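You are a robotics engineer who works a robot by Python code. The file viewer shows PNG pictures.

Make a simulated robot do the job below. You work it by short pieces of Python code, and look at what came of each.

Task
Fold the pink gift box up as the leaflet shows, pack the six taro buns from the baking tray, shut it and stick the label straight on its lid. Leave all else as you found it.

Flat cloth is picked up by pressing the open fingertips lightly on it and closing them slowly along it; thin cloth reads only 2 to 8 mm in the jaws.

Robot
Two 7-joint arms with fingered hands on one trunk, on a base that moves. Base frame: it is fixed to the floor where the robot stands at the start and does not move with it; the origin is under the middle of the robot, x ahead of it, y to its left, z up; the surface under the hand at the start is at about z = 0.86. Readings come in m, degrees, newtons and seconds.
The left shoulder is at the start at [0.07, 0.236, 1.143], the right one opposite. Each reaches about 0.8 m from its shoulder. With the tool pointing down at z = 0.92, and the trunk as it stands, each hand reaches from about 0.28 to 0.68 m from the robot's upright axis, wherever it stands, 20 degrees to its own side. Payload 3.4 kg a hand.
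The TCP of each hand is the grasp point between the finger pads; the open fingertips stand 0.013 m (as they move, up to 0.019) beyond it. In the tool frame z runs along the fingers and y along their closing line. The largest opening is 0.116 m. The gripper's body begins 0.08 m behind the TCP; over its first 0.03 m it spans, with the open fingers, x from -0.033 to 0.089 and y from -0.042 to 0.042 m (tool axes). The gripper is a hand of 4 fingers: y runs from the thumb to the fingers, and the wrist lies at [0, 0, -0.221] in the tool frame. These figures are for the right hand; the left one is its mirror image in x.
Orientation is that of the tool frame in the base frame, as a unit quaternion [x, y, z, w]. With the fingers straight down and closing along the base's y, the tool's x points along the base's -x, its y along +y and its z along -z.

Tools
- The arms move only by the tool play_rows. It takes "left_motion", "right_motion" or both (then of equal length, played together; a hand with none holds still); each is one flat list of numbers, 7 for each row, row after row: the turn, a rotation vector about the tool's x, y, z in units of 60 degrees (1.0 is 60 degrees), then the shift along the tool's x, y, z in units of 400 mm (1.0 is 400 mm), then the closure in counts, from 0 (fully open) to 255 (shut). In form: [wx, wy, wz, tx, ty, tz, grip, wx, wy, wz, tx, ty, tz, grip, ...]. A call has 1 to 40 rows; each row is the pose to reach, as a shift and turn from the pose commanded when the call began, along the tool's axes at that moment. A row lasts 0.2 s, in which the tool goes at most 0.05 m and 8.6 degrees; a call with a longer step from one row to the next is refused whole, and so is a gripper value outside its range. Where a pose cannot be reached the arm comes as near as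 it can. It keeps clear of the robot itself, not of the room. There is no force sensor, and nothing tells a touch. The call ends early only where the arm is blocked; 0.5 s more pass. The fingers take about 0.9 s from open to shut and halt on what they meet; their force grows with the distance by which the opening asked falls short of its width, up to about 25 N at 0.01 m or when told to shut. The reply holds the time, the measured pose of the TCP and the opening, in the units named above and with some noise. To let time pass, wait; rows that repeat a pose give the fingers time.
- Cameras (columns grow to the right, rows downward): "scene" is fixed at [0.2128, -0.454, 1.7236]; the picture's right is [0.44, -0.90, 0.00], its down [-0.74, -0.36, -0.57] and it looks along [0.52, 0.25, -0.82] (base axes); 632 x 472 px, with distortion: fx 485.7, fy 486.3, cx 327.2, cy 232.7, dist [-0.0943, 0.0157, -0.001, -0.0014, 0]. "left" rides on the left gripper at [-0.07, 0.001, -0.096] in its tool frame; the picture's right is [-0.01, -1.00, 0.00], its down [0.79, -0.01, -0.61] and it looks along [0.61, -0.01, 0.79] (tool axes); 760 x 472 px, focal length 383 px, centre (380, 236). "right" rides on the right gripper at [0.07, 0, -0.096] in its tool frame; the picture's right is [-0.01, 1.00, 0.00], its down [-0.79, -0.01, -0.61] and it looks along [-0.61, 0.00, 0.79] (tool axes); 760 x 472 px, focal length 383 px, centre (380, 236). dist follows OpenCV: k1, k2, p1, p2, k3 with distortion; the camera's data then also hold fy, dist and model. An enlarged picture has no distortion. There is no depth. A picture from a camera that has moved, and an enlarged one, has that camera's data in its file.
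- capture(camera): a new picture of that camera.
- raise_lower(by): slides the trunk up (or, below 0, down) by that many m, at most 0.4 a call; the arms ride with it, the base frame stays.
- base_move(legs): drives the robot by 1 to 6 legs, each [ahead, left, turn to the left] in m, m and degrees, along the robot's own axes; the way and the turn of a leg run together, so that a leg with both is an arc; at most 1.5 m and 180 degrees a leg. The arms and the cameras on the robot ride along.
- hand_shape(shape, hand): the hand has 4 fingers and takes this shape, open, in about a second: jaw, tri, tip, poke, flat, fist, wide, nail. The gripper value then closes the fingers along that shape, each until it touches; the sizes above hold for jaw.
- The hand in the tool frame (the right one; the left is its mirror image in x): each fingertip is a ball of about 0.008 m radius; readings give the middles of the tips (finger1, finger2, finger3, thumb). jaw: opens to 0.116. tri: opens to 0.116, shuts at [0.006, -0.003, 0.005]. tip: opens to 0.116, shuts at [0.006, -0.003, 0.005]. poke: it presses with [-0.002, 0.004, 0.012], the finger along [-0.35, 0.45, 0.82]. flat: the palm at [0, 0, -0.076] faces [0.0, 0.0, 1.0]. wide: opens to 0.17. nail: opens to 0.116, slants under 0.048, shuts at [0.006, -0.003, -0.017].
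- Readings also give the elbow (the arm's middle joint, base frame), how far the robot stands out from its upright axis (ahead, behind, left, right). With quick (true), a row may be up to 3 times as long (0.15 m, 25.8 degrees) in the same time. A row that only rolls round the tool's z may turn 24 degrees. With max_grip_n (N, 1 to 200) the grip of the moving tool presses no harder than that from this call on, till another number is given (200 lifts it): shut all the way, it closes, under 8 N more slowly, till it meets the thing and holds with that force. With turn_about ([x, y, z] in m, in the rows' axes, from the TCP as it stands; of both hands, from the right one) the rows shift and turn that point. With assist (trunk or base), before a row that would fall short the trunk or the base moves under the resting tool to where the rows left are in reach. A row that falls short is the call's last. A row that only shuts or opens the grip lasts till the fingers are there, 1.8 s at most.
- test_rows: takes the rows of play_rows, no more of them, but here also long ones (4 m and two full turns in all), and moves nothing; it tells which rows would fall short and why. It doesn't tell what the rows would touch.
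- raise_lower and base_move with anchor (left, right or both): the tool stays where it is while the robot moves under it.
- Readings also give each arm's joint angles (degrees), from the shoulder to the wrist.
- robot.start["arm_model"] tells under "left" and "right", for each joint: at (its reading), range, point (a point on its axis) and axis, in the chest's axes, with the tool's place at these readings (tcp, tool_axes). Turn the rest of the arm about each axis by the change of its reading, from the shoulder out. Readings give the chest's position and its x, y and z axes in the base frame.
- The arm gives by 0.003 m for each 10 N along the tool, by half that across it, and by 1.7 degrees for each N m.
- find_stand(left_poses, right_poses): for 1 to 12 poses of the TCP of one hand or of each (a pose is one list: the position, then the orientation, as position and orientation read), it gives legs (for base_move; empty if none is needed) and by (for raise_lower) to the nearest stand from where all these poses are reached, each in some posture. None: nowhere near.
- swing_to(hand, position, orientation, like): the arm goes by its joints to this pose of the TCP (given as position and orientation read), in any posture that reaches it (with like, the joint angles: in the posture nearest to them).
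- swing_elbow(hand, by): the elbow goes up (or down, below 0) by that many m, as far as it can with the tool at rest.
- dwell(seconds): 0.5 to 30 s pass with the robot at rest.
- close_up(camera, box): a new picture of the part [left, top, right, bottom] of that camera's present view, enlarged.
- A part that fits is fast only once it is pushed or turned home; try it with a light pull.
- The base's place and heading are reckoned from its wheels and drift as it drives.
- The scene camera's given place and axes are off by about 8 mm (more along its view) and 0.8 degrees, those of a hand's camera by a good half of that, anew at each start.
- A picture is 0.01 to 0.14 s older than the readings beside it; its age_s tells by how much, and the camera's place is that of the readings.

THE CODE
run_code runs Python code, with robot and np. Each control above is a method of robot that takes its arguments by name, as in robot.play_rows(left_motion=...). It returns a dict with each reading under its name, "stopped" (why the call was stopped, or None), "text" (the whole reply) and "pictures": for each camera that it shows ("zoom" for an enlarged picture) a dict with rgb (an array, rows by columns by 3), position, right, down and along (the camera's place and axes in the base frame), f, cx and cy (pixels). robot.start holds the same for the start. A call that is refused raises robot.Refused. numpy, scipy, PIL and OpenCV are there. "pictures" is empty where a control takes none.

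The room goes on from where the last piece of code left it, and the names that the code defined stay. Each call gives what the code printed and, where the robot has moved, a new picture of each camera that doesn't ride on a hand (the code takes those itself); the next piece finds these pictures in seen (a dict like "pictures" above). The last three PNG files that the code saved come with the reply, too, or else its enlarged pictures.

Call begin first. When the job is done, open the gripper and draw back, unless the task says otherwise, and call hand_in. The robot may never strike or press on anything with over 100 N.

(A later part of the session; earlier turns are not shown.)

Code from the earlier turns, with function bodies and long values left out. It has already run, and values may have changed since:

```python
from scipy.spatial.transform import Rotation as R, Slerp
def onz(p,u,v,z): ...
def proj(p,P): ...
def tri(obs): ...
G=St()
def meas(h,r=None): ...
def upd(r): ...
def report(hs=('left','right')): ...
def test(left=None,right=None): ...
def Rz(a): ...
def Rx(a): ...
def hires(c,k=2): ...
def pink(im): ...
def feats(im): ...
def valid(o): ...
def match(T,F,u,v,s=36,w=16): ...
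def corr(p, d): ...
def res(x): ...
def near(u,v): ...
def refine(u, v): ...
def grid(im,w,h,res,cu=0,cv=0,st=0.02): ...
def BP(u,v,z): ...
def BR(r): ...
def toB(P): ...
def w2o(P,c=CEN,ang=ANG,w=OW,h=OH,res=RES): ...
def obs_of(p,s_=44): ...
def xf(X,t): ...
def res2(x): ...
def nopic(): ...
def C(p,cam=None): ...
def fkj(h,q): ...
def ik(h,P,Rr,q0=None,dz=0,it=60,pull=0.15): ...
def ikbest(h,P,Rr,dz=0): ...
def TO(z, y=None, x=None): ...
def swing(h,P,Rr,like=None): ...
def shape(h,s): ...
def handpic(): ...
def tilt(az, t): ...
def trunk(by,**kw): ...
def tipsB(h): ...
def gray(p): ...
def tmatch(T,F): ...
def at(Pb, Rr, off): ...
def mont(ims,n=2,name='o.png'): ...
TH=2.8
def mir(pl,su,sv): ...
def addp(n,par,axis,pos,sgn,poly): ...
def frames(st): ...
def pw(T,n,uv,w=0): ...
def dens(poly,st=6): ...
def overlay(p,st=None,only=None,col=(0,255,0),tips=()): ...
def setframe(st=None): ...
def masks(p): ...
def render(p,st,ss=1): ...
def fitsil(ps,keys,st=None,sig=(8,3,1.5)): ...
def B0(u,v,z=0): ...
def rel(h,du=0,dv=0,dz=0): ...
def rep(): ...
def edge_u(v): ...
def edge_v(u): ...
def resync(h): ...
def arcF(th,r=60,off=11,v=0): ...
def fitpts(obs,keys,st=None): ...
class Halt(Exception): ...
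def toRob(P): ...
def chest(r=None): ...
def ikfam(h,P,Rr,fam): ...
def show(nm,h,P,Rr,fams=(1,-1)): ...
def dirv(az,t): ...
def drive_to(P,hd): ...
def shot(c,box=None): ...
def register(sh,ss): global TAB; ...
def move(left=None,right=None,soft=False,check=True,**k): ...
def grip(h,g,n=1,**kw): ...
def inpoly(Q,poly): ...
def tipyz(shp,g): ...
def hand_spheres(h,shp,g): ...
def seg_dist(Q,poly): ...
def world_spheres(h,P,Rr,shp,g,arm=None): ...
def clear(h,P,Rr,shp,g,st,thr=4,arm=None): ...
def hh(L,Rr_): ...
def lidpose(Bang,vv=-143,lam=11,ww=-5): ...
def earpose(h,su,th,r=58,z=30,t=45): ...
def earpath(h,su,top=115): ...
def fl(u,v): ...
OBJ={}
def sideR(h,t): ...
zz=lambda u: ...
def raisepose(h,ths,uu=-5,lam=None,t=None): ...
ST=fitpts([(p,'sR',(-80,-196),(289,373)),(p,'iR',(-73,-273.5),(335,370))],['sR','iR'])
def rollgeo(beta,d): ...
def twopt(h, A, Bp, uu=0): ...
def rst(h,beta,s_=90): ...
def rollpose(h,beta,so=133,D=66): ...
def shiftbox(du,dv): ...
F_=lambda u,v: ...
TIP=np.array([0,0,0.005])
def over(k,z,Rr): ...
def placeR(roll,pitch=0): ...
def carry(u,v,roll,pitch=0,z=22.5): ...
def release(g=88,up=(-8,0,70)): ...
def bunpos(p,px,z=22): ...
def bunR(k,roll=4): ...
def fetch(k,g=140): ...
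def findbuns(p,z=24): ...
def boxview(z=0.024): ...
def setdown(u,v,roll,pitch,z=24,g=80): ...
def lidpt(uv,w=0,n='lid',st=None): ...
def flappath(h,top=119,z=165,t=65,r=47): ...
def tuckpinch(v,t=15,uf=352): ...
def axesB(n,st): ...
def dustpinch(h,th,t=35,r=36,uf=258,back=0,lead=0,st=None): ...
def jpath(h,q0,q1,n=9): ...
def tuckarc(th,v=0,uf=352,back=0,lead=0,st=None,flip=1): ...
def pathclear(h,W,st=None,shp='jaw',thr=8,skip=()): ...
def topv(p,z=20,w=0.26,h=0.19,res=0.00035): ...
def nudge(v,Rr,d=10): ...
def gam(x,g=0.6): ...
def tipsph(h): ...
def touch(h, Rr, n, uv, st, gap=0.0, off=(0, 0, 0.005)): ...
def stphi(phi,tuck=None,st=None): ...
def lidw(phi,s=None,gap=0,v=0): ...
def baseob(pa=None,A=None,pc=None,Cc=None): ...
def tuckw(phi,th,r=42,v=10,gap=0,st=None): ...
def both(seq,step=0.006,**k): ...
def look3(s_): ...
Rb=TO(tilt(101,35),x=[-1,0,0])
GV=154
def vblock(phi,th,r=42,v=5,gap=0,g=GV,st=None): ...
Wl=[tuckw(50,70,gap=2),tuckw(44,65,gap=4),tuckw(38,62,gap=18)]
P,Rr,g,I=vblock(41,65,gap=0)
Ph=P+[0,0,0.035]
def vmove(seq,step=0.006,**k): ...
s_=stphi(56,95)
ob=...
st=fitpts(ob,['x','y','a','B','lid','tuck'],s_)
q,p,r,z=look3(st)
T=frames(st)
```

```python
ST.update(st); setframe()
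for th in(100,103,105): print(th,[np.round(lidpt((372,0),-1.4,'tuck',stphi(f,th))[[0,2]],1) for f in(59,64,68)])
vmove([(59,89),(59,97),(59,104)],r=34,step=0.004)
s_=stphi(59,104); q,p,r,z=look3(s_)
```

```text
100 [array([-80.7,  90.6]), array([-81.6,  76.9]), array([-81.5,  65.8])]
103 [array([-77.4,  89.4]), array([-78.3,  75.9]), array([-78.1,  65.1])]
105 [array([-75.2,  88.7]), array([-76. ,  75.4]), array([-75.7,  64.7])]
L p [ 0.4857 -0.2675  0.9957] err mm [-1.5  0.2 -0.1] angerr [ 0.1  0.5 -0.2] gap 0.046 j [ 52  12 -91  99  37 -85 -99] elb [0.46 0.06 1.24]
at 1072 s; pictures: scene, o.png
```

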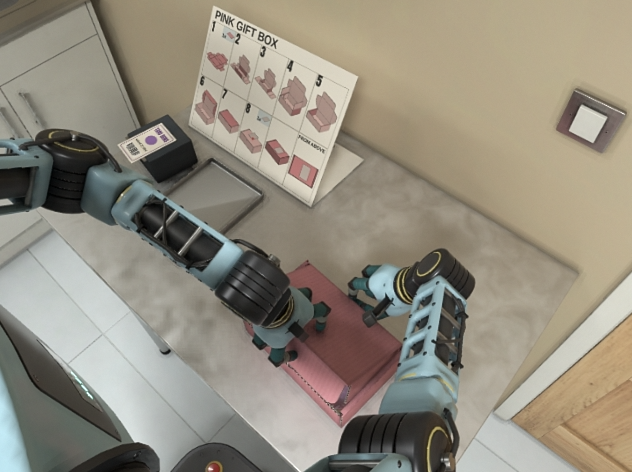

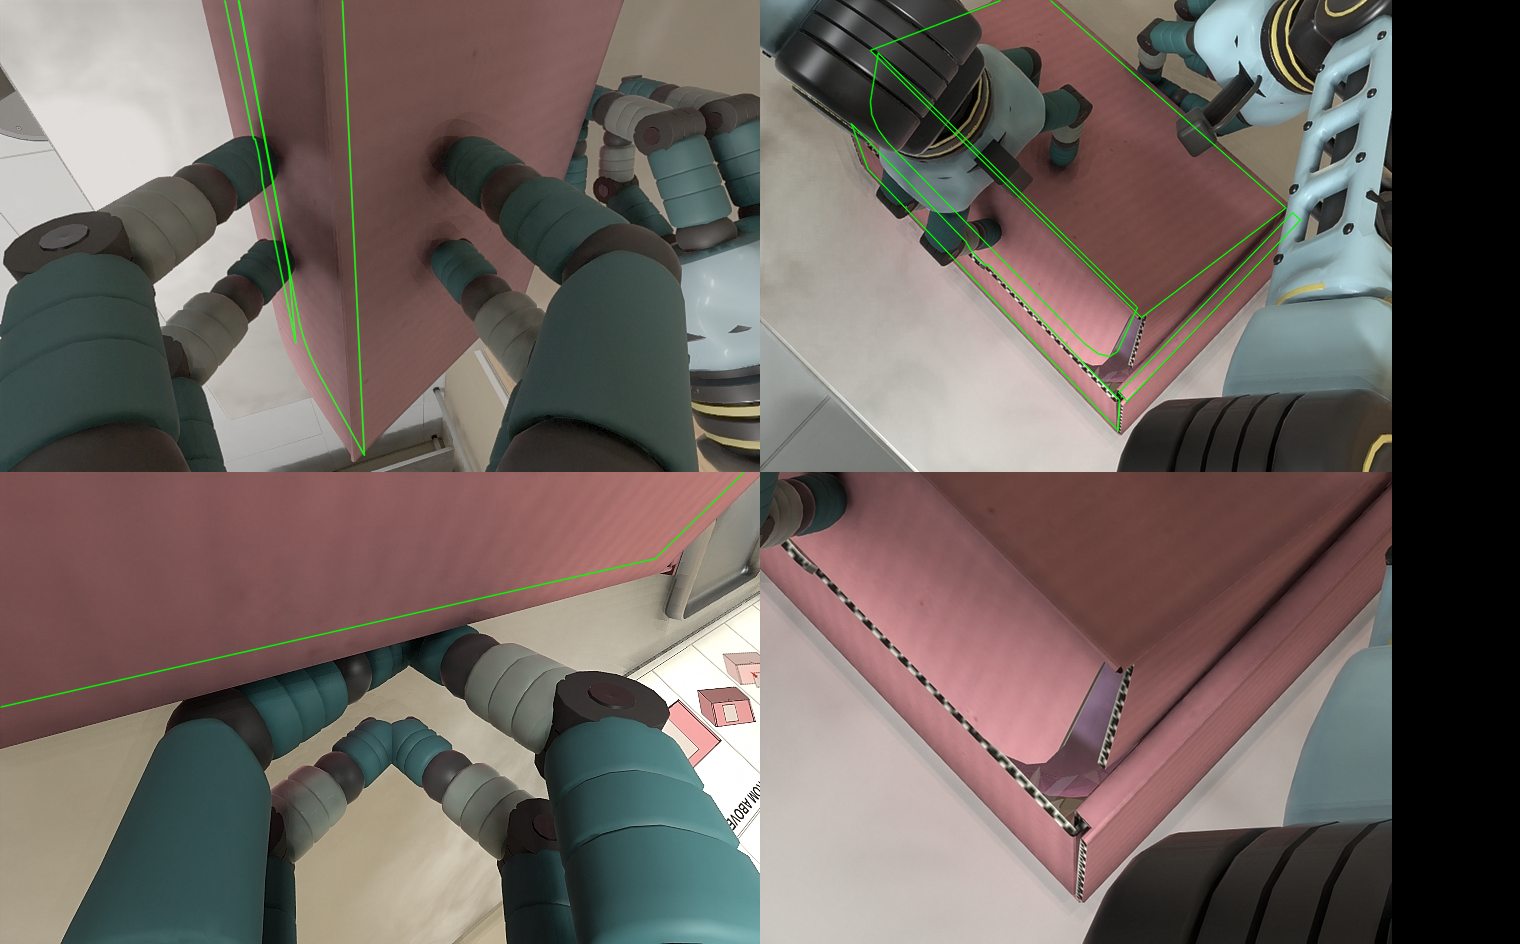

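```python
z2=shot('scene',[310,385,355,420])
ob=[(z,'F',[(-151,-120)],(317,361)),(z,'F',[(-79,-120)],(320,425)),(z,'lid',[(305,-112)],(363,197)),(z,'tR',[(-76,-199)],(323,346)),(z,'F',[(-151,-120),(-151,-20)],(100,140)),
(q,'tuck',[(372,-87),(372,87)],(205,5)),(q,'tuck',[(372,-87),(372,87)],(231,120)),(q,'tuck',[(372,-87),(372,87)],(286,345)),
(q,'tuck',[(305,-87),(305,87)],(322,10)),(q,'tuck',[(305,-87),(305,87)],(342,300)),(q,'lid',[(305,-112)],(355,458)),(q,'lid',[(151,-112),(151,112)],(620,5)),(q,'lid',[(151,-112),(151,112)],(570,140))]
st=fitpts(ob,['x','y','a','B','lid','tuck'],s_); print(toB(np.array([st['x']/1000,st['y']/1000,0.86])), 'phi',st['lid']+st['B']-90)
T=frames(st)
for n in('tuck','lid'):
    print(n,np.round([np.linalg.inv(T[n][0])@(BP(*t)-T[n][1]) for t in tipsB('left')],1).tolist())
print('tip',lidpt((372,0),-1.4,'tuck',st),'wall',lidpt((-151,0),1.4,'F',st))
mont([z2,overlay(z2,st,only=['tuck','F'])])
```

```text
{'x': 529.0, 'y': -287.2, 'a': -19.1, 'B': 92.3, 'lid': 57.7, 'tuck': 97.2} [-0.1 -0.1 -5.4 -3.8 -2.1  1.3  5.   4.8 -0.9  0.6 -0.9  0.3  0.4 -2.8  2.3 -1.1  3.9 -2.3]
[0.071  0.4017 0.    ] phi 59.983507837005305
tuck [[337.4, 24.3, -7.8], [338.5, -14.6, -7.3], [299.7, -14.2, 41.5], [300.1, 23.3, 42.4]]
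lid [[308.6, 24.3, 33.2], [308.0, -14.6, 34.1], [264.4, -14.2, -10.4], [263.5, 23.3, -10.2]]
tip [-84.4393   0.0811  89.1633] wall [-78.5605   0.1034  73.4127]
at 1072 s; pictures: o.png
```

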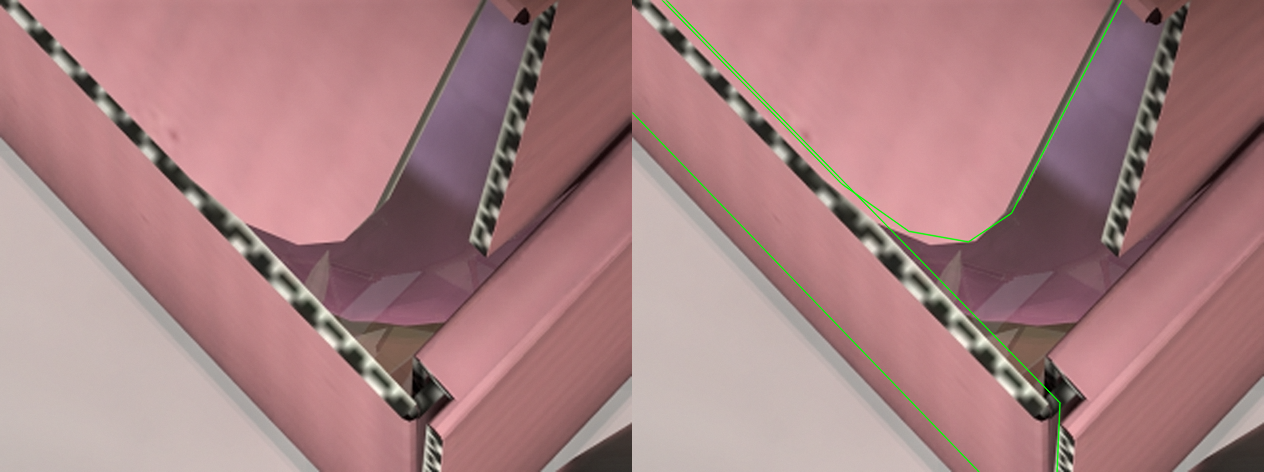

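```python
vmove([(59.3,108),(60.5,111.5)],r=34,step=0.003)
z2=shot('scene',[310,385,355,420]); q=shot('left'); p=shot('scene',[225,270,425,440])
mont([z2,p,gam(q)])
```

```text
L p [ 0.4887 -0.269   0.991 ] err mm [-1.  -0.5  0.6] angerr [ 0.1  0.4 -0.2] gap 0.0449 j [ 52  12 -92  99  35 -84 -98] elb [0.46 0.06 1.24]
at 1073 s; pictures: scene, o.png
```

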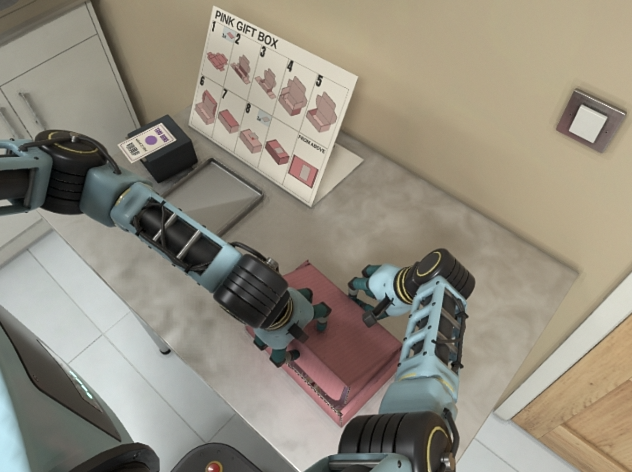

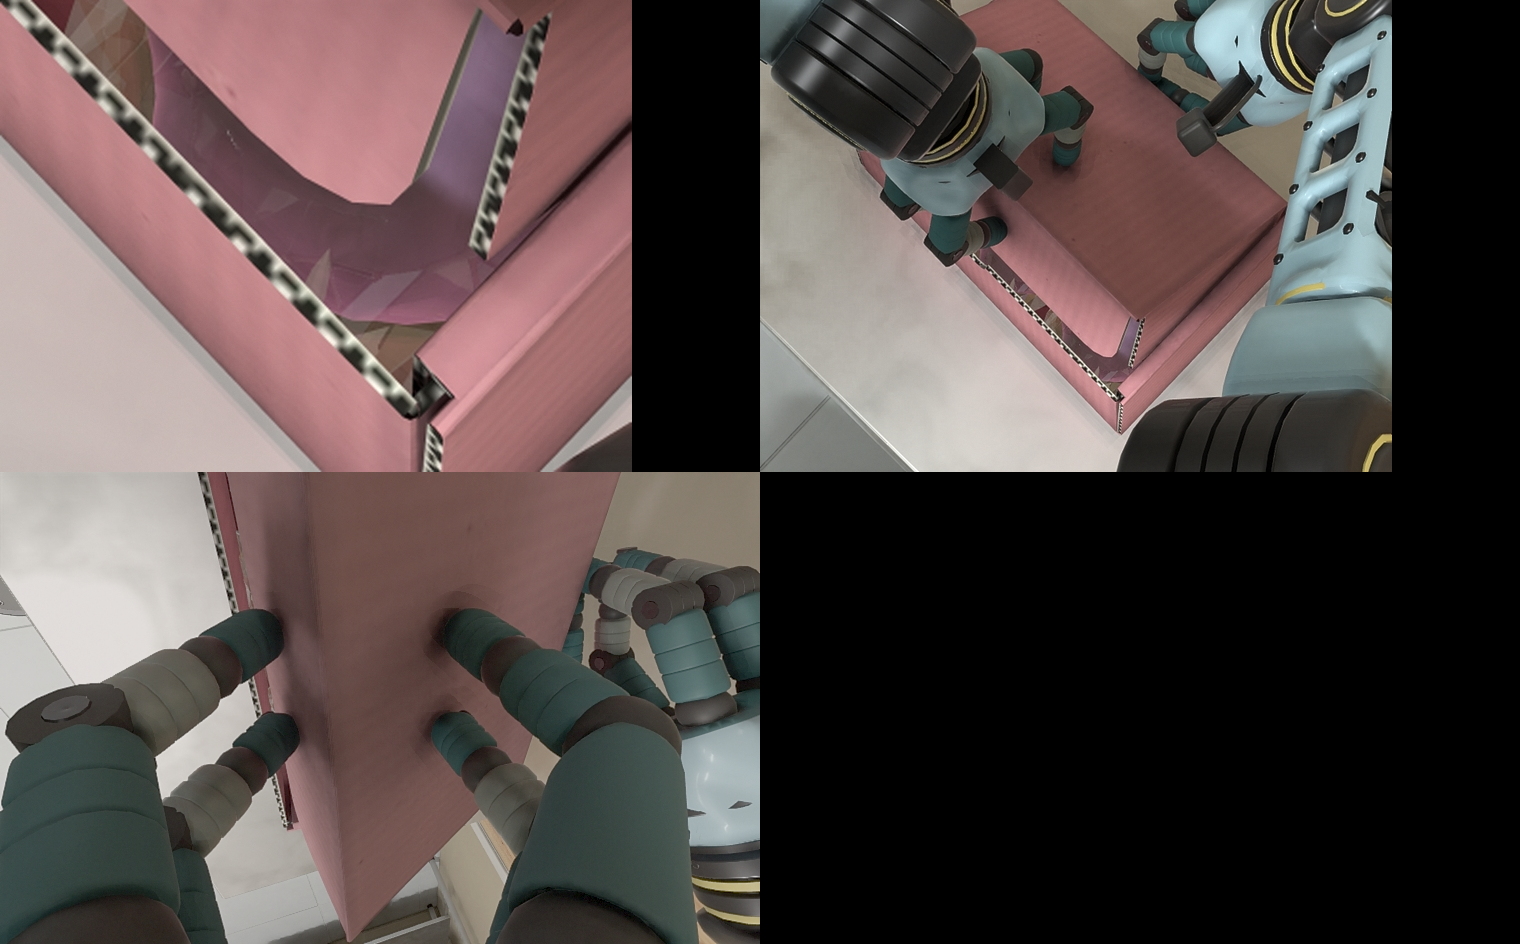

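```python
def press(phi,t,d=44,v=5,gap=0,g=GV):
    s_=stphi(phi); y,zt=tipyz('jaw',g); up=lidpt((305-d,v),-(8+TH/2+gap),'lid',s_); Rr=TO(tilt(0,t),x=[0,-1,0])
    ysgn=np.sign(Rz(-G.a).apply(Rr.apply([0,1,0]))[0]); return at(up,Rr,[0,ysgn*y,zt]),Rr,g
I=vblock(68,106,r=34)[3]; print(I['d'],I['t']); dd=I['d']
W=[vblock(f,t,r=34)[:3] for f,t in((63,109.5),(65.5,108.5),(68,106))]+[press(70,I['t']-8,dd),press(73,10,dd),press(77,2,dd)]
move(left=W,step=0.008,ang=5)
s_=stphi(77,98); q,p,r,z=look3(s_)
```

```text
43.2 24.184322829188822
L p [ 0.4755 -0.2634  0.9712] err mm [ 2.1 -0.5 -0.2] angerr [ 0.1 -0.1 -0.1] gap 0.0459 j [  50    9  -88   89   49  -84 -107] elb [0.45 0.04 1.24]
at 1075 s; pictures: scene, o.png
```

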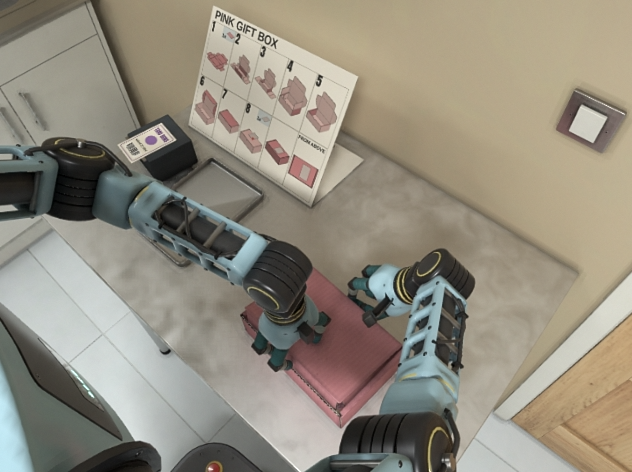

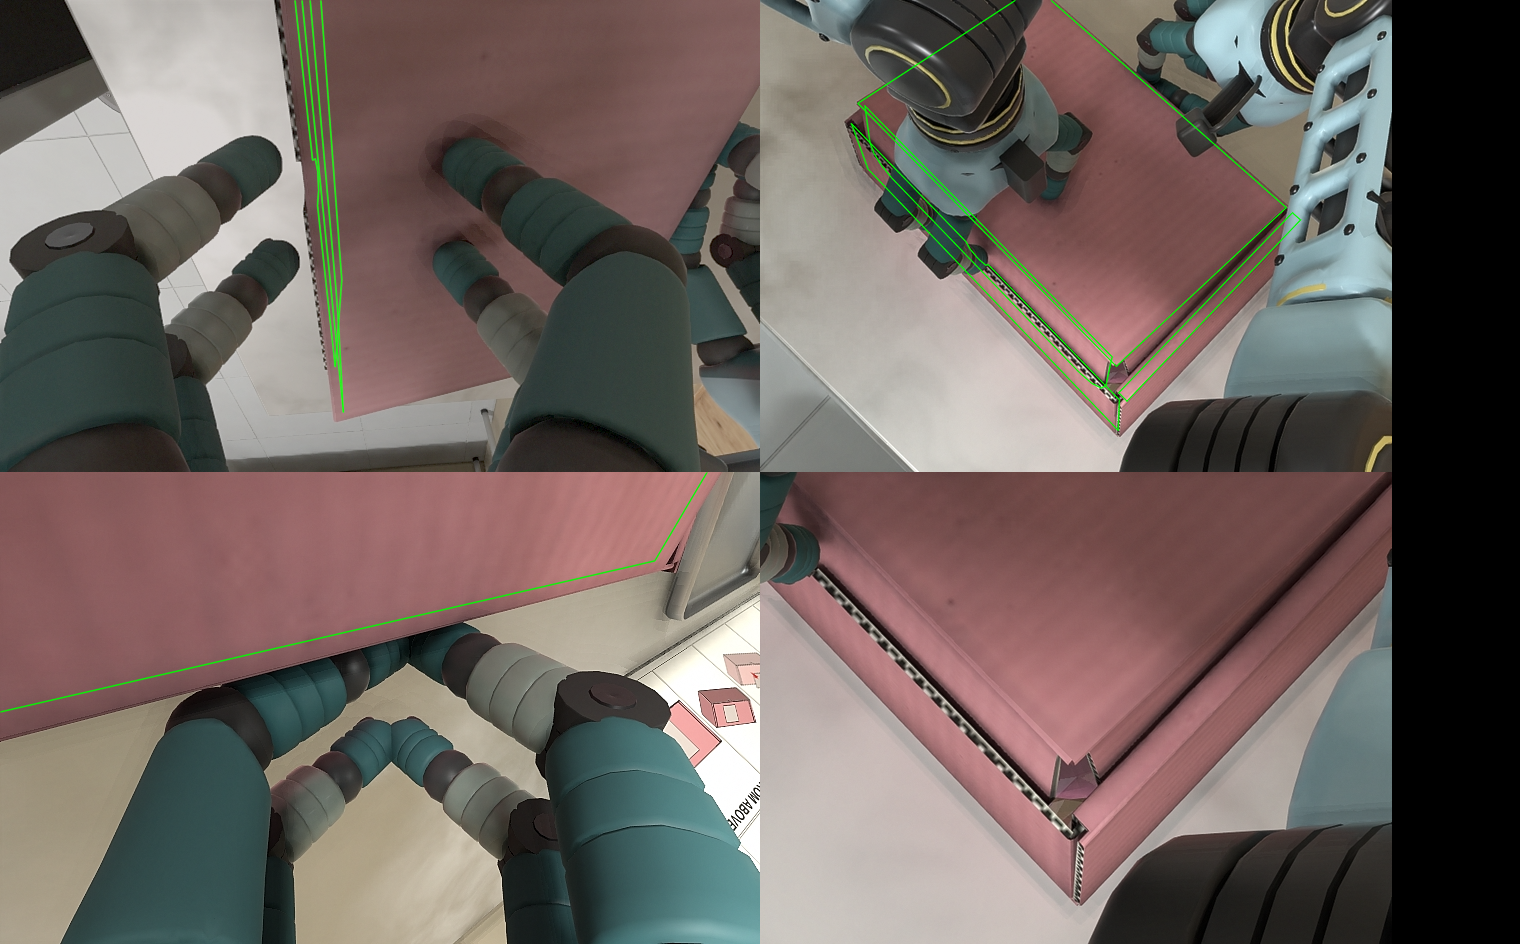

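```python
for f in(81,85,88,90):
    move(left=[press(f,0,dd)],step=0.003,quiet=True); P,Rr=meas('left')
    print(f,np.round((P-G.cmd['left'][0])*1000,1),np.round(np.array(G.last['left_fingertips'])*1000,1).tolist())
s_=stphi(90,89); q,p,r,z=look3(s_)
```

```text
81 [1.2 0.4 0.8] [[-19.4, 30.3, 5.0], [18.7, 31.4, 5.7], [18.5, -31.1, 4.8], [-19.2, -31.2, 3.6]]
85 [1.  1.  3.5] [[-19.4, 30.3, 5.0], [18.7, 31.4, 5.7], [19.2, -32.0, 4.9], [-19.4, -31.9, 4.4]]
88 [ 1.2 -0.3  5.7] [[-19.4, 30.3, 5.0], [18.7, 31.4, 5.7], [19.2, -31.1, 4.0], [-18.7, -31.5, 4.9]]
90 [ 1.4 -0.1  4.6] [[-19.4, 30.3, 5.0], [18.7, 31.4, 5.7], [19.0, -29.9, 4.6], [-18.0, -31.2, 5.1]]
at 1080 s; pictures: scene, o.png
```

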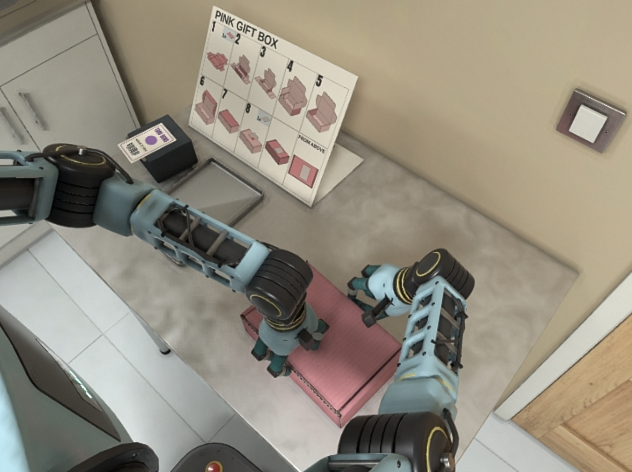

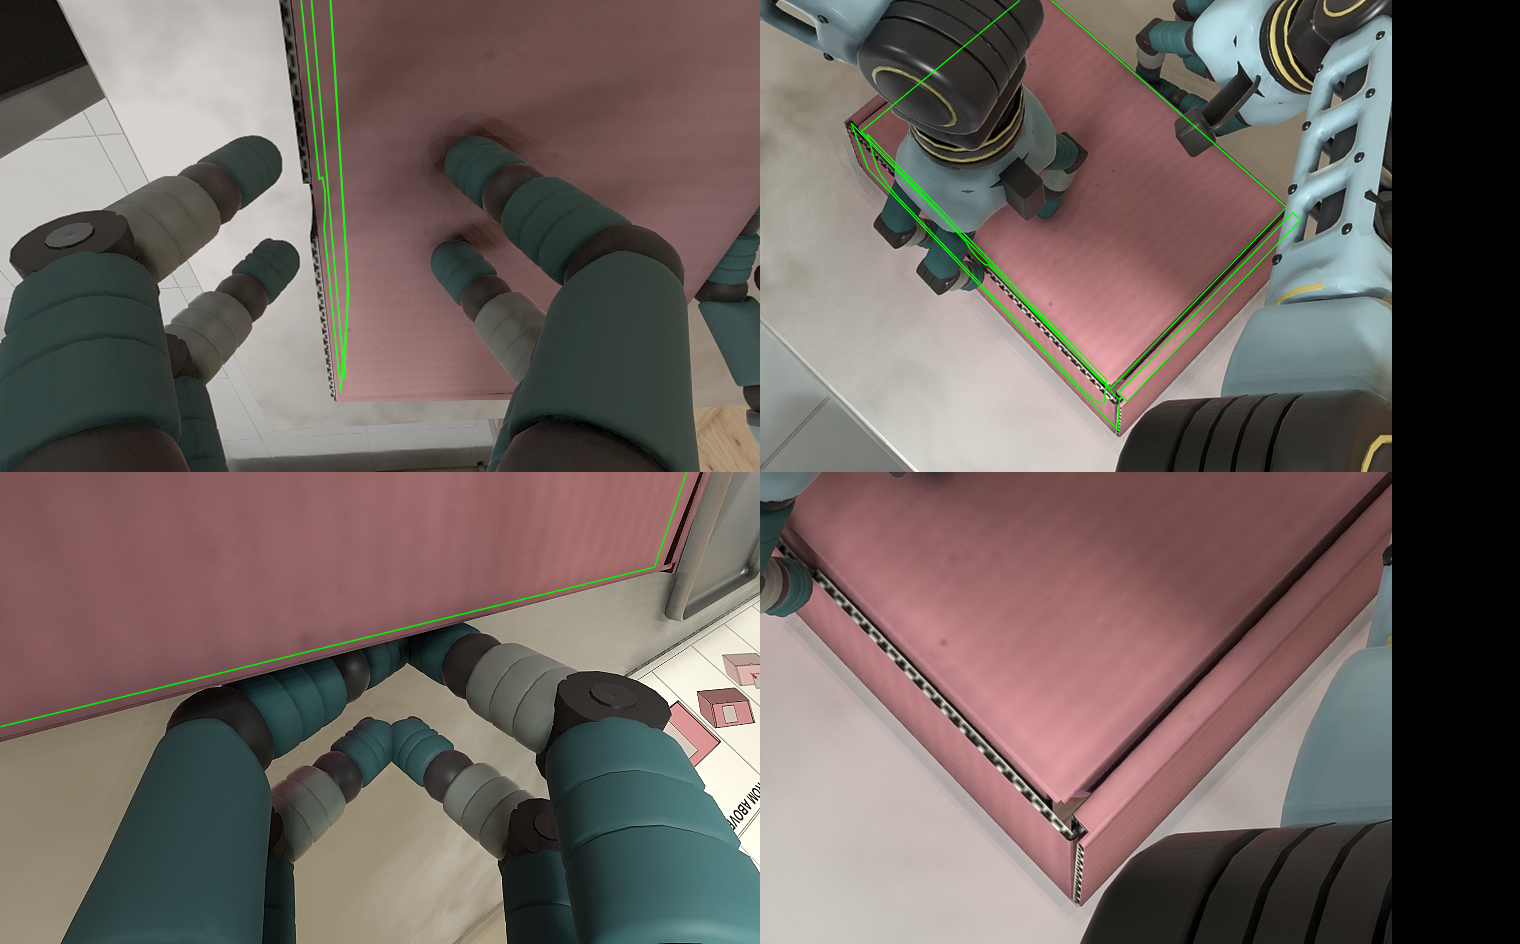

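```python
upd(robot.dwell(seconds=1.0)); report(['left'])
move(left=[press(90,0,dd,gap=10),press(90,0,dd,gap=45)],step=0.006,quiet=True)
Rside=TO(tilt(-90,75),x=[1,0,0])
move(left=[(BP(-60,120,140),TO(tilt(-60,30),x=[0.7,-0.7,0]),60),(BP(-15,215,85),Rside,0)],right=[(BP(125,0,80),Rb,255),(BP(110,-120,170),Rb,255),(BP(60,-260,200),Rb,255)][1:],quiet=True) if False else None
q,p,r,z=look3(s_)
```

```text
L p [ 0.4695 -0.2618  0.9486] err mm [ 0.6 -0.5  0.8] angerr [-0.2 -0.1 -0.1] gap 0.0441 j [  49    8  -89   85   49  -82 -109] elb [0.45 0.04 1.23]
at 1083 s; pictures: scene, o.png
```

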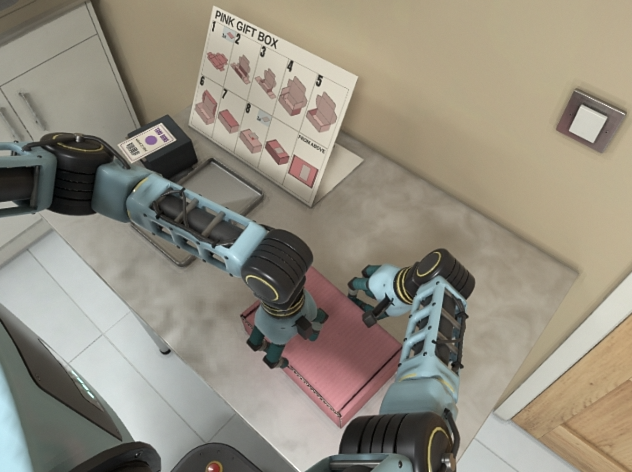

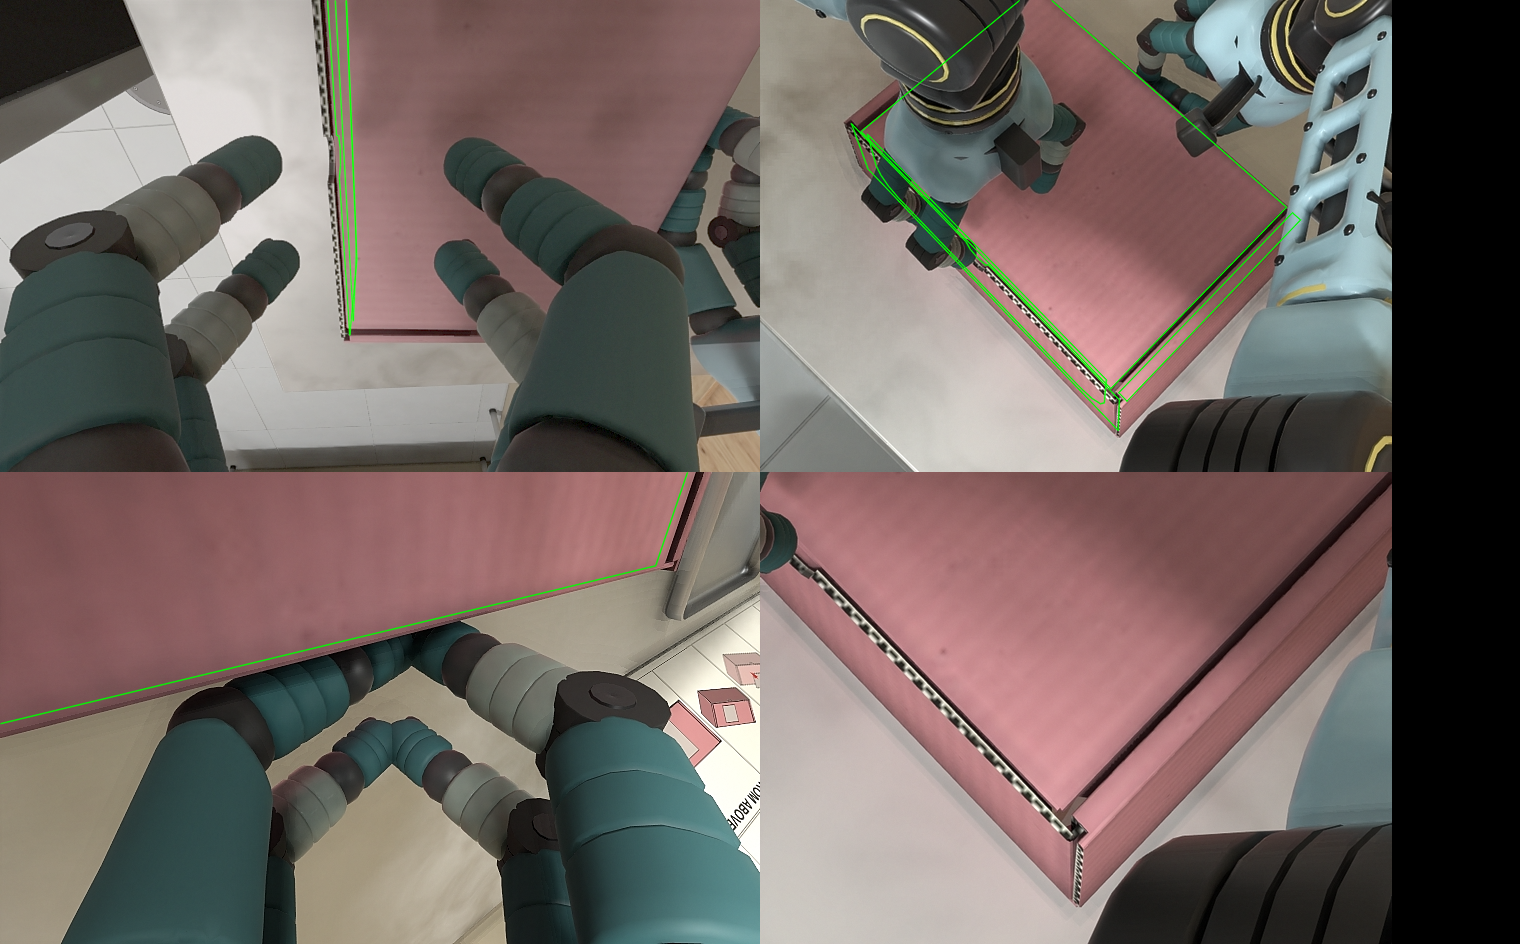

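```python
ST['lid']=90+90-ST['B']; ST['tuck']=89
move(right=[(BP(125,0,75),Rb,255),(BP(115,-40,130),Rb,255),(BP(40,-230,190),TO(tilt(90,30),x=[-1,0,0]),255)],quiet=True)
move(left=[(BP(-60,90,150),TO([0,0,-1],x=[0,-1,0]),60),(BP(-60,240,170),TO([0,0,-1],x=[0,-1,0]),0)])
upd(robot.dwell(seconds=3))
p=shot('scene',[225,250,425,445]); q=shot('left')
mont([p,overlay(p,only=['lid','F','tL','tR']),gam(q),shot('scene',[105,100,215,195])])
```

```text
L p [ 0.5526 -0.0408  1.0301] err mm [1.1 0.4 0.1] angerr [ 0.   0.2 -0.1] gap 0.1158 j [  53   53  -78  114   63  -82 -127] elb [0.43 0.24 1.3 ]
at 1091 s; pictures: scene, o.png
```

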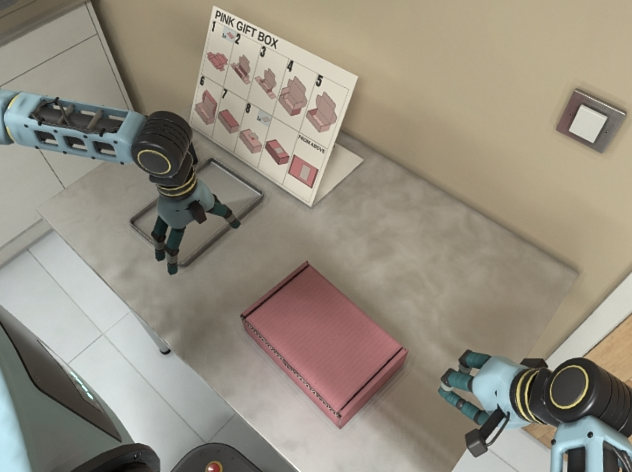

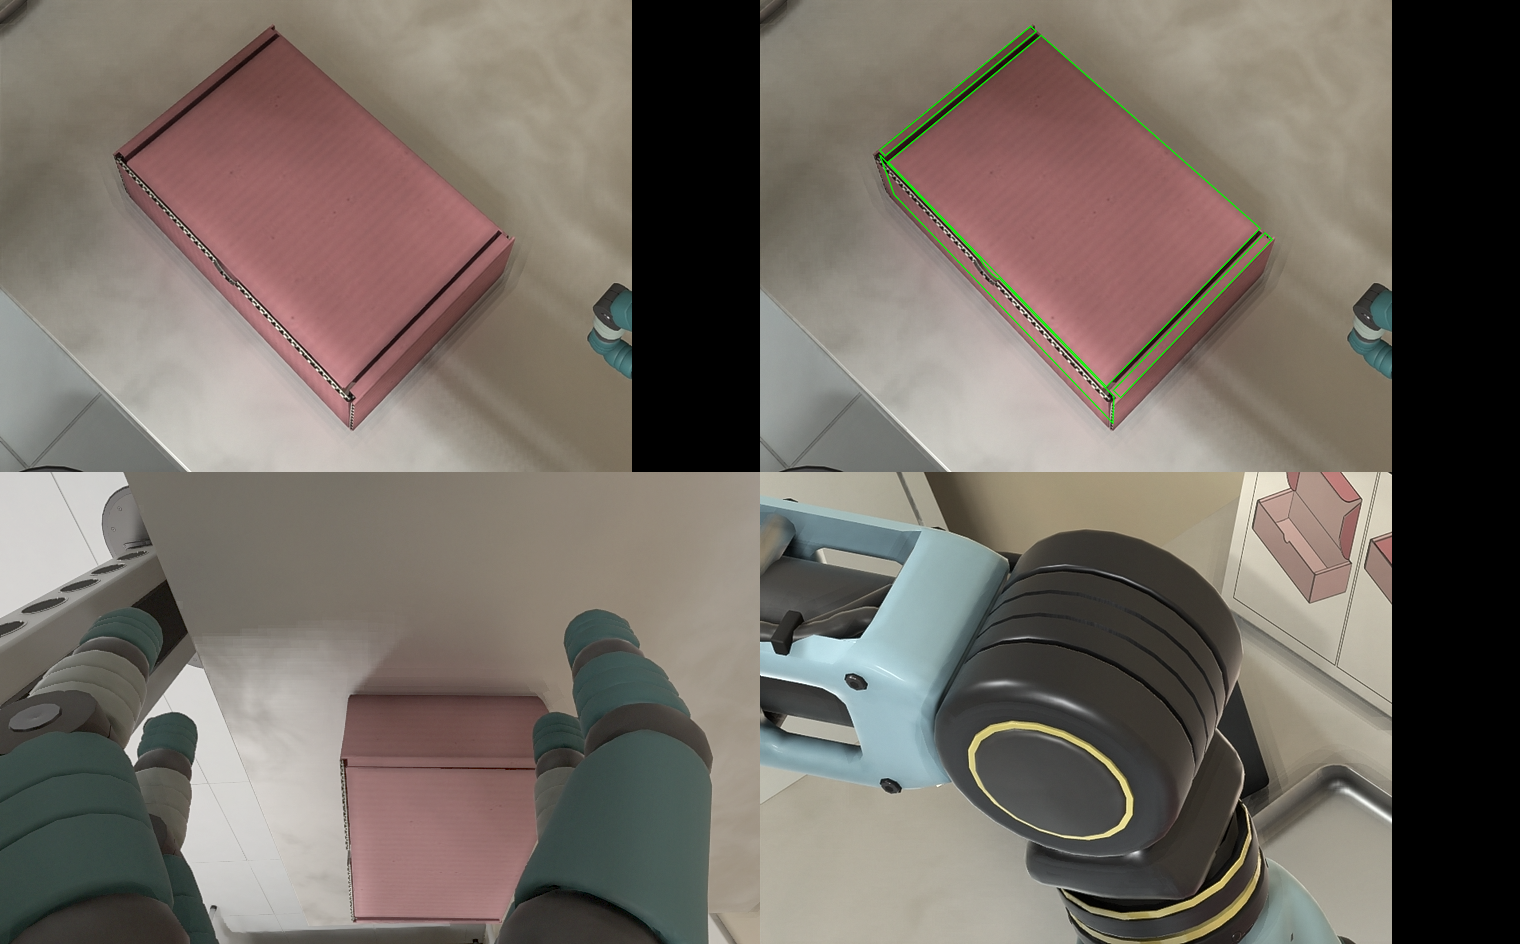

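```python
print({k:np.round(OBJ[k],3) for k in OBJ if k[:3] in('lab','dTo','dBo','tra','lea')}); print(G.last['chest position'])
lab=np.array([OBJ[k] for k in('labTL','labTR','labBR','labBL')]); e=lab[:2].mean(0)-lab[2:].mean(0); hd=np.degrees(np.arctan2(e[1],e[0])); print(hd,lab.mean(0))
def WO(az,t,roll=0):  # world-frame: tool z toward heading az, t from straight down; x horizontal to the right (roll 0)
    z=tilt(az,t); x=np.array([np.sin(np.radians(az)),-np.cos(np.radians(az)),0]); y=np.cross(z,x); return R.from_matrix(np.c_[x,y,z])*Rz(roll)
near=lab[2:].mean(0); ed=e/np.linalg.norm(e)
for dz in(0,-0.1,-0.2):
    for t in(90,60,45):
        Rr=WO(hd,t); q_,e_,m,_=ik('left',near+ed*0.012,Rr,[30,40,-100,90,0,-60,-80],dz=dz); print(dz,t,np.round(q_),round(e_*1000),int(m))
```

```text
{'leafBR': array([ 0.795, -0.126,  0.881]), 'leafTR': array([ 0.943, -0.16 ,  1.128]), 'leafTL': array([1.045, 0.238, 1.126]), 'leafBL': array([0.91 , 0.28 , 0.867]), 'trayFR': array([ 0.782, -0.025,  0.875]), 'trayNL': array([0.599, 0.209, 0.87 ]), 'trayNR': array([0.553, 0.034, 0.875]), 'labTL': array([0.834, 0.288, 0.934]), 'labTR': array([0.802, 0.221, 0.935]), 'labBR': array([0.699, 0.267, 0.934]), 'labBL': array([0.731, 0.339, 0.931]), 'dTopFR': array([0.813, 0.189, 0.935]), 'dTopFL': array([0.864, 0.293, 0.933]), 'dBotNR': array([0.718, 0.232, 0.864]), 'dBotFR': array([0.818, 0.189, 0.86 ])}
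[0.1332, -0.151, 1.4112]
-24.94622430242545 [0.7664 0.2785 0.9333]
0 90 [  25.   36.  -98.    2. -109.  -78.   40.] 66 0
0 60 [  40.   56. -109.   33. -127.  -47.   44.] 0 30
0 45 [ 22.  62. -55.  47. -26.  29. -91.] 0 44
-0.1 90 [  31.   58.  -94.   32. -113.  -72.   33.] 0 30
-0.1 60 [  53.   81. -104.   68. -140.  -31.   46.] 0 23
-0.1 45 [ 52.  83. -91.  72. -19.  22. -81.] 0 56
-0.2 90 [  35.   83.  -87.   69. -116.  -59.   26.] 0 47
-0.2 60 [  73.   96. -106.   84.    4.   23. -103.] 0 40
-0.2 45 [ -30.  118.  -24.   85.   35.   26. -109.] 0 29
at 1091 s; pictures: none, as the robot has not moved
```

```python
move(left=[(rel('left',0,0,80),G.cmd['left'][1],0)],right=[(rel('right',0,0,90),G.cmd['right'][1],255)],quiet=True)
trunk(-0.11)
Rl=WO(hd,60); P1=near-ed*0.07+[0,0,0.06]
print(test(left=[(P1,Rl)])[:300]); show('look','left',P1,Rl)
Rl2=WO(hd,60,180); show('look180','left',P1,Rl2)
```

```text
L p [ 0.5525 -0.0413  0.9997] err mm [ 1.  -0.1 -0.3] angerr [ 0.1  0.1 -0.1] gap 0.1158 j [  61   56  -74  121   72  -92 -125] elb [0.44 0.25 1.22]
R p [ 0.4917 -0.5157  1.0301] err mm [1.2 2.1 0.1] angerr [ 0.2 -0.1 -0.1] gap 0.0001 j [ 11  70 -15 109  97 -78 -61] elb [ 0.15 -0.65  1.21]
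chest [-419.6898   -1.9967  441.2   ]
every row is in reach
left fingertips at the last pose, as now bent (base frame): [[0.634, 0.362, 0.932], [0.618, 0.327, 0.932], [0.678, 0.299, 1.046], [0.694, 0.333, 1.047]]
look  | [  48  102  -97   86   33   33 -131] m41 | [  65  103 -110   86   24   31 -125] m36
look180  | [  54  102 -101   86   30   32   51] m44 | [ -1 104 -60  86  55  40  37] m42
at 1094 s; pictures: scene
```

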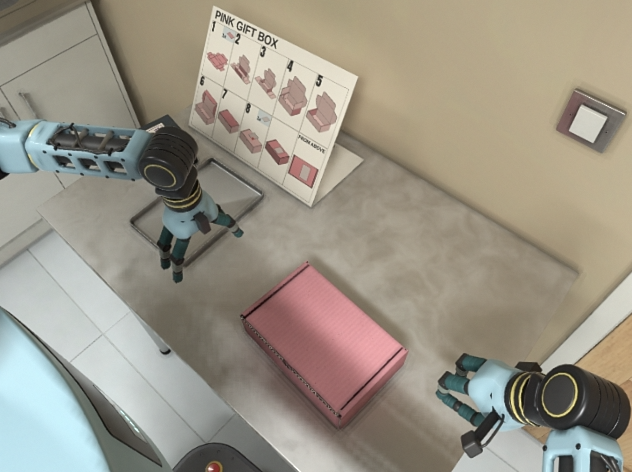

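```python
move(left=[(P1+[0,0,0.02],Rl,120)])
q=shot('left'); p=shot('scene',[105,100,215,195])
print(np.round(proj(q,lab)))
mont([gam(q,0.8),p])
```

```text
L p [0.6532 0.331  1.012 ] err mm [ 1.9 -1.1  0.8] angerr [-0.   0.  -0.2] gap 0.0616 j [  18  106  -72   89   45   36 -136] elb [0.29 0.34 1.35]
[[408.   2.]
 [404. 116.]
 [312. 179.]
 [288.  23.]]
at 1099 s; pictures: scene, o.png
```

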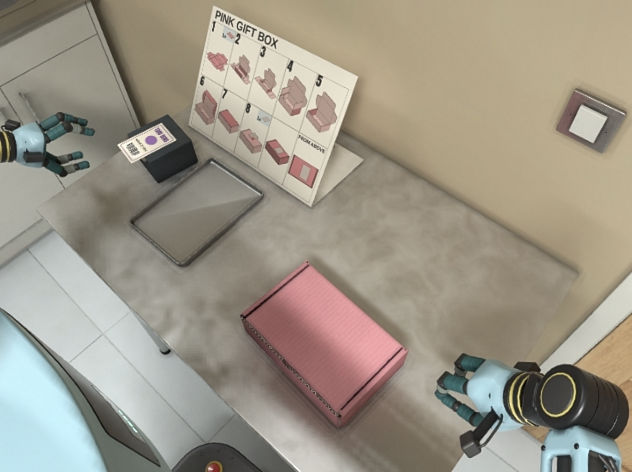

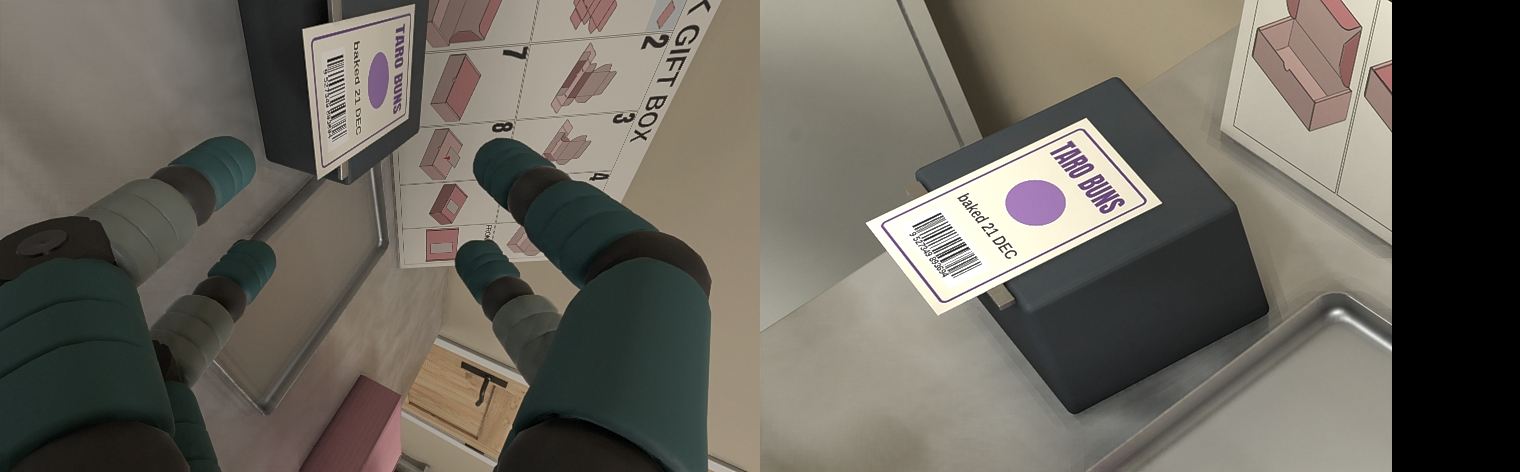

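```python
qa=shot('left',[230,0,480,200])
Rl=WO(hd,85); P2=near-ed*0.04+[0,0,0.012]
print(test(left=[(P2,Rl)])[:400])
move(left=[(P2,Rl,150)])
qb=shot('left',[230,0,520,260]); q=shot('left')
mont([gam(qa,0.8),gam(qb,0.8),gam(q,0.8)])
```

```text
every row is in reach
left fingertips at the last pose, as now bent (base frame): [[0.689, 0.336, 0.905], [0.673, 0.302, 0.905], [0.679, 0.299, 0.983], [0.694, 0.333, 0.983]]
L p [0.6776 0.3181 0.9435] err mm [-0.9 -1.3 -0.2] angerr [ 0.1 -0.3 -0.2] gap 0.0483 j [  19   75  -80   56   61   66 -152] elb [0.33 0.32 1.21]
at 1100 s; pictures: scene, o.png
```

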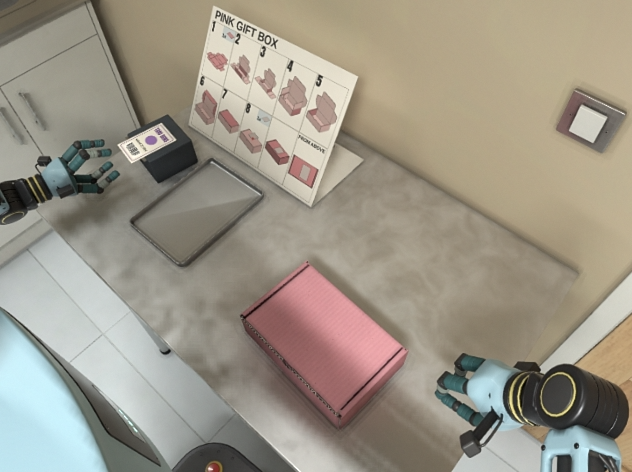

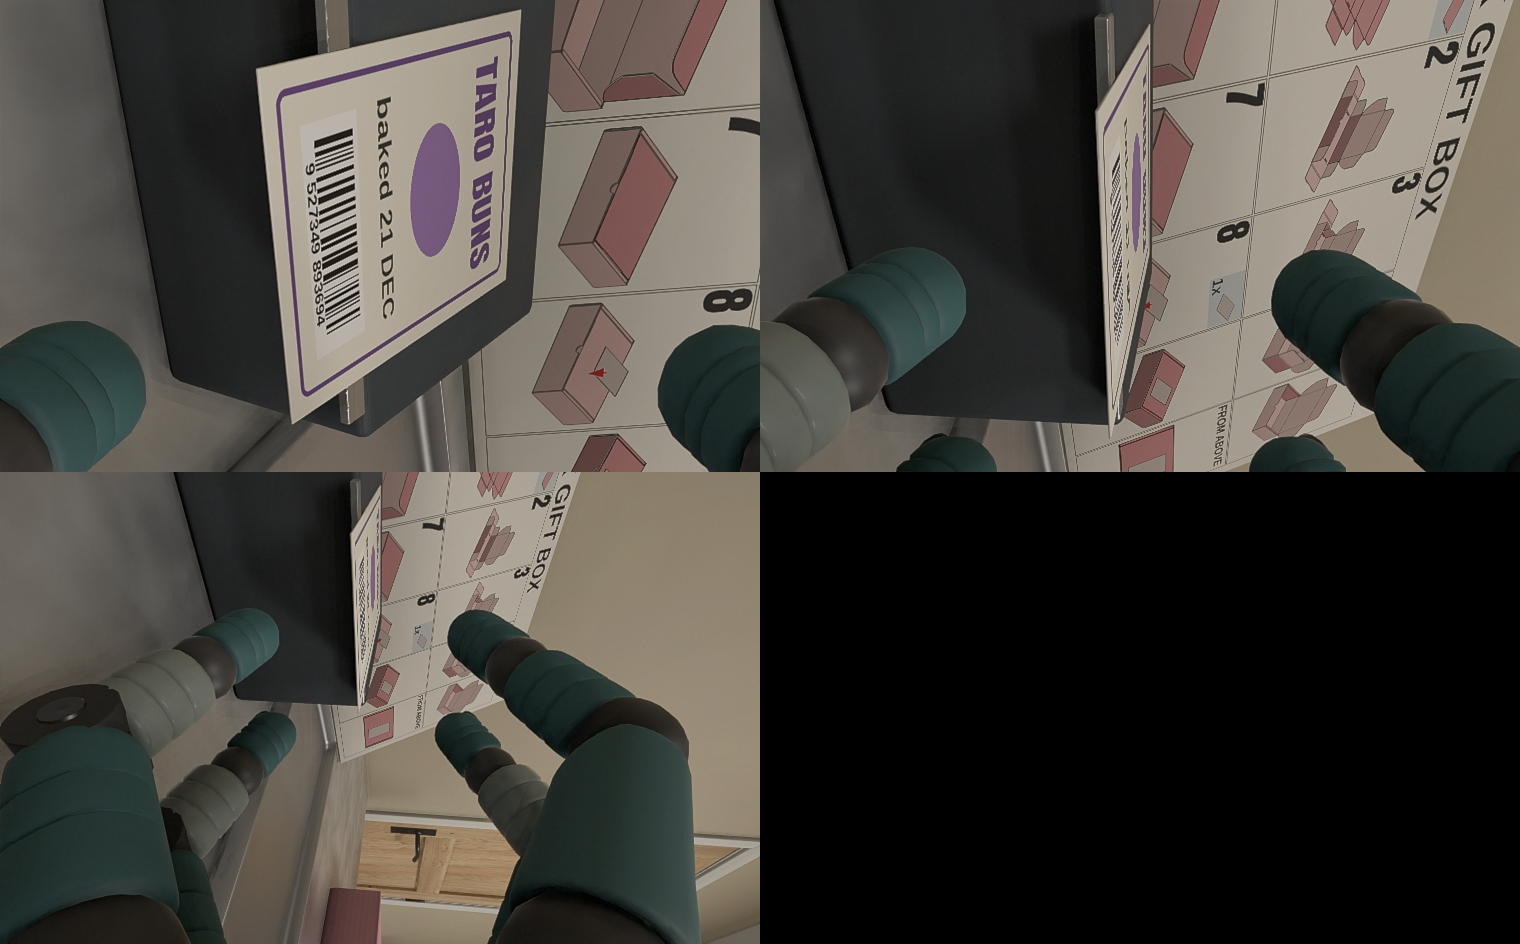

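```python
pts={'BL':[(qa,257,68),(qb,337,112),(p,106,222)],'BR':[(qa,292,423),(qb,352,436),(p,179,315)],'TL':[(qa,521,10),(qb,390,24),(p,326,119)],'TR':[(qa,506,279),(p,402,203)],'stripR':[(qa,349,421),(p,243,307)]}
LB={}
for k,o in pts.items():
    X,e_=tri(o); LB[k]=X; print(k,np.round(X,4),np.round(np.array(e_)*1000,1), np.round(tri(o[:2])[0],4))
lab=np.array([LB[k] for k in('TL','TR','BR','BL')]); e=lab[:2].mean(0)-lab[2:].mean(0); hd=np.degrees(np.arctan2(e[1],e[0])); near=lab[2:].mean(0); ed=e/np.linalg.norm(e)
w_=lab[3]-lab[2]; print(hd,np.degrees(np.arctan2(w_[1],w_[0]))-90,np.linalg.norm(e),np.linalg.norm(w_),near,'strip at',(LB['stripR']-near)@ed)
```

```text
BL [0.731  0.3351 0.9345] [2.7 0.5 2.7] [0.7356 0.3325 0.9334]
BR [0.6991 0.2657 0.9346] [2.1 1.1 2.9] [0.7016 0.2632 0.9344]
TL [0.8325 0.2872 0.9354] [3.6 1.  3.6] [0.8423 0.2823 0.9341]
TR [0.8002 0.2181 0.9363] [3. 3.] [0.8002 0.2181 0.9363]
stripR [0.7161 0.2441 0.9334] [2.7 2.7] [0.7161 0.2441 0.9334]
-25.232183327786522 -24.721870741761506 0.11204165940621373 0.07636840733332283 [0.715  0.3004 0.9345] strip at 0.024964908099913766
at 1100 s; pictures: none, as the robot has not moved
```

```python
L2=np.array([onz(qa,*x,0.9342) for x in((521,10),(506,279),(292,423),(257,68))]); print(L2, onz(qa,349,421,0.933))
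e=L2[:2].mean(0)-L2[2:].mean(0); w_=L2[3]-L2[2]; print(np.degrees(np.arctan2(e[1],e[0])),np.degrees(np.arctan2(w_[1],w_[0]))-90,np.linalg.norm(e),np.linalg.norm(w_),L2[2:].mean(0))
hd=-25.2; ed=np.array([np.cos(np.radians(hd)),np.sin(np.radians(hd)),0]); near=np.array([0.7175,0.2985,0.9342])
Rl=WO(hd,84)
def labP(s,dz=0): return near+ed*s/1000+[0,0,dz/1000]-Rl.apply(TIP)
print(test(left=[(labP(-10),Rl),(labP(12),Rl)])[:400])
move(left=[(labP(-15),Rl,205),(labP(9),Rl,205)],step=0.008)
q=shot('left'); p=shot('scene',[85,110,185,190])
mont([gam(q,0.8),p])
```

```text
[[0.8422 0.2825 0.9342]
 [0.8088 0.2118 0.9342]
 [0.7018 0.263  0.9342]
 [0.7351 0.3333 0.9342]] [0.7199 0.2415 0.933 ]
-25.504868473731868 -25.30824513065771 0.11855745267797553 0.07782513169871613 [0.7185 0.2982 0.9342]
every row is in reach
left fingertips at the last pose, as now bent (base frame): [[0.733, 0.313, 0.903], [0.717, 0.278, 0.903], [0.723, 0.275, 0.967], [0.739, 0.309, 0.967]]
L p [0.7207 0.2991 0.935 ] err mm [-0.4  2.3  0.3] angerr [0.2 0.1 0.2] gap 0.0211 j [  24   69  -78   51   56   59 -150] elb [0.35 0.3  1.19]
at 1102 s; pictures: scene, o.png
```

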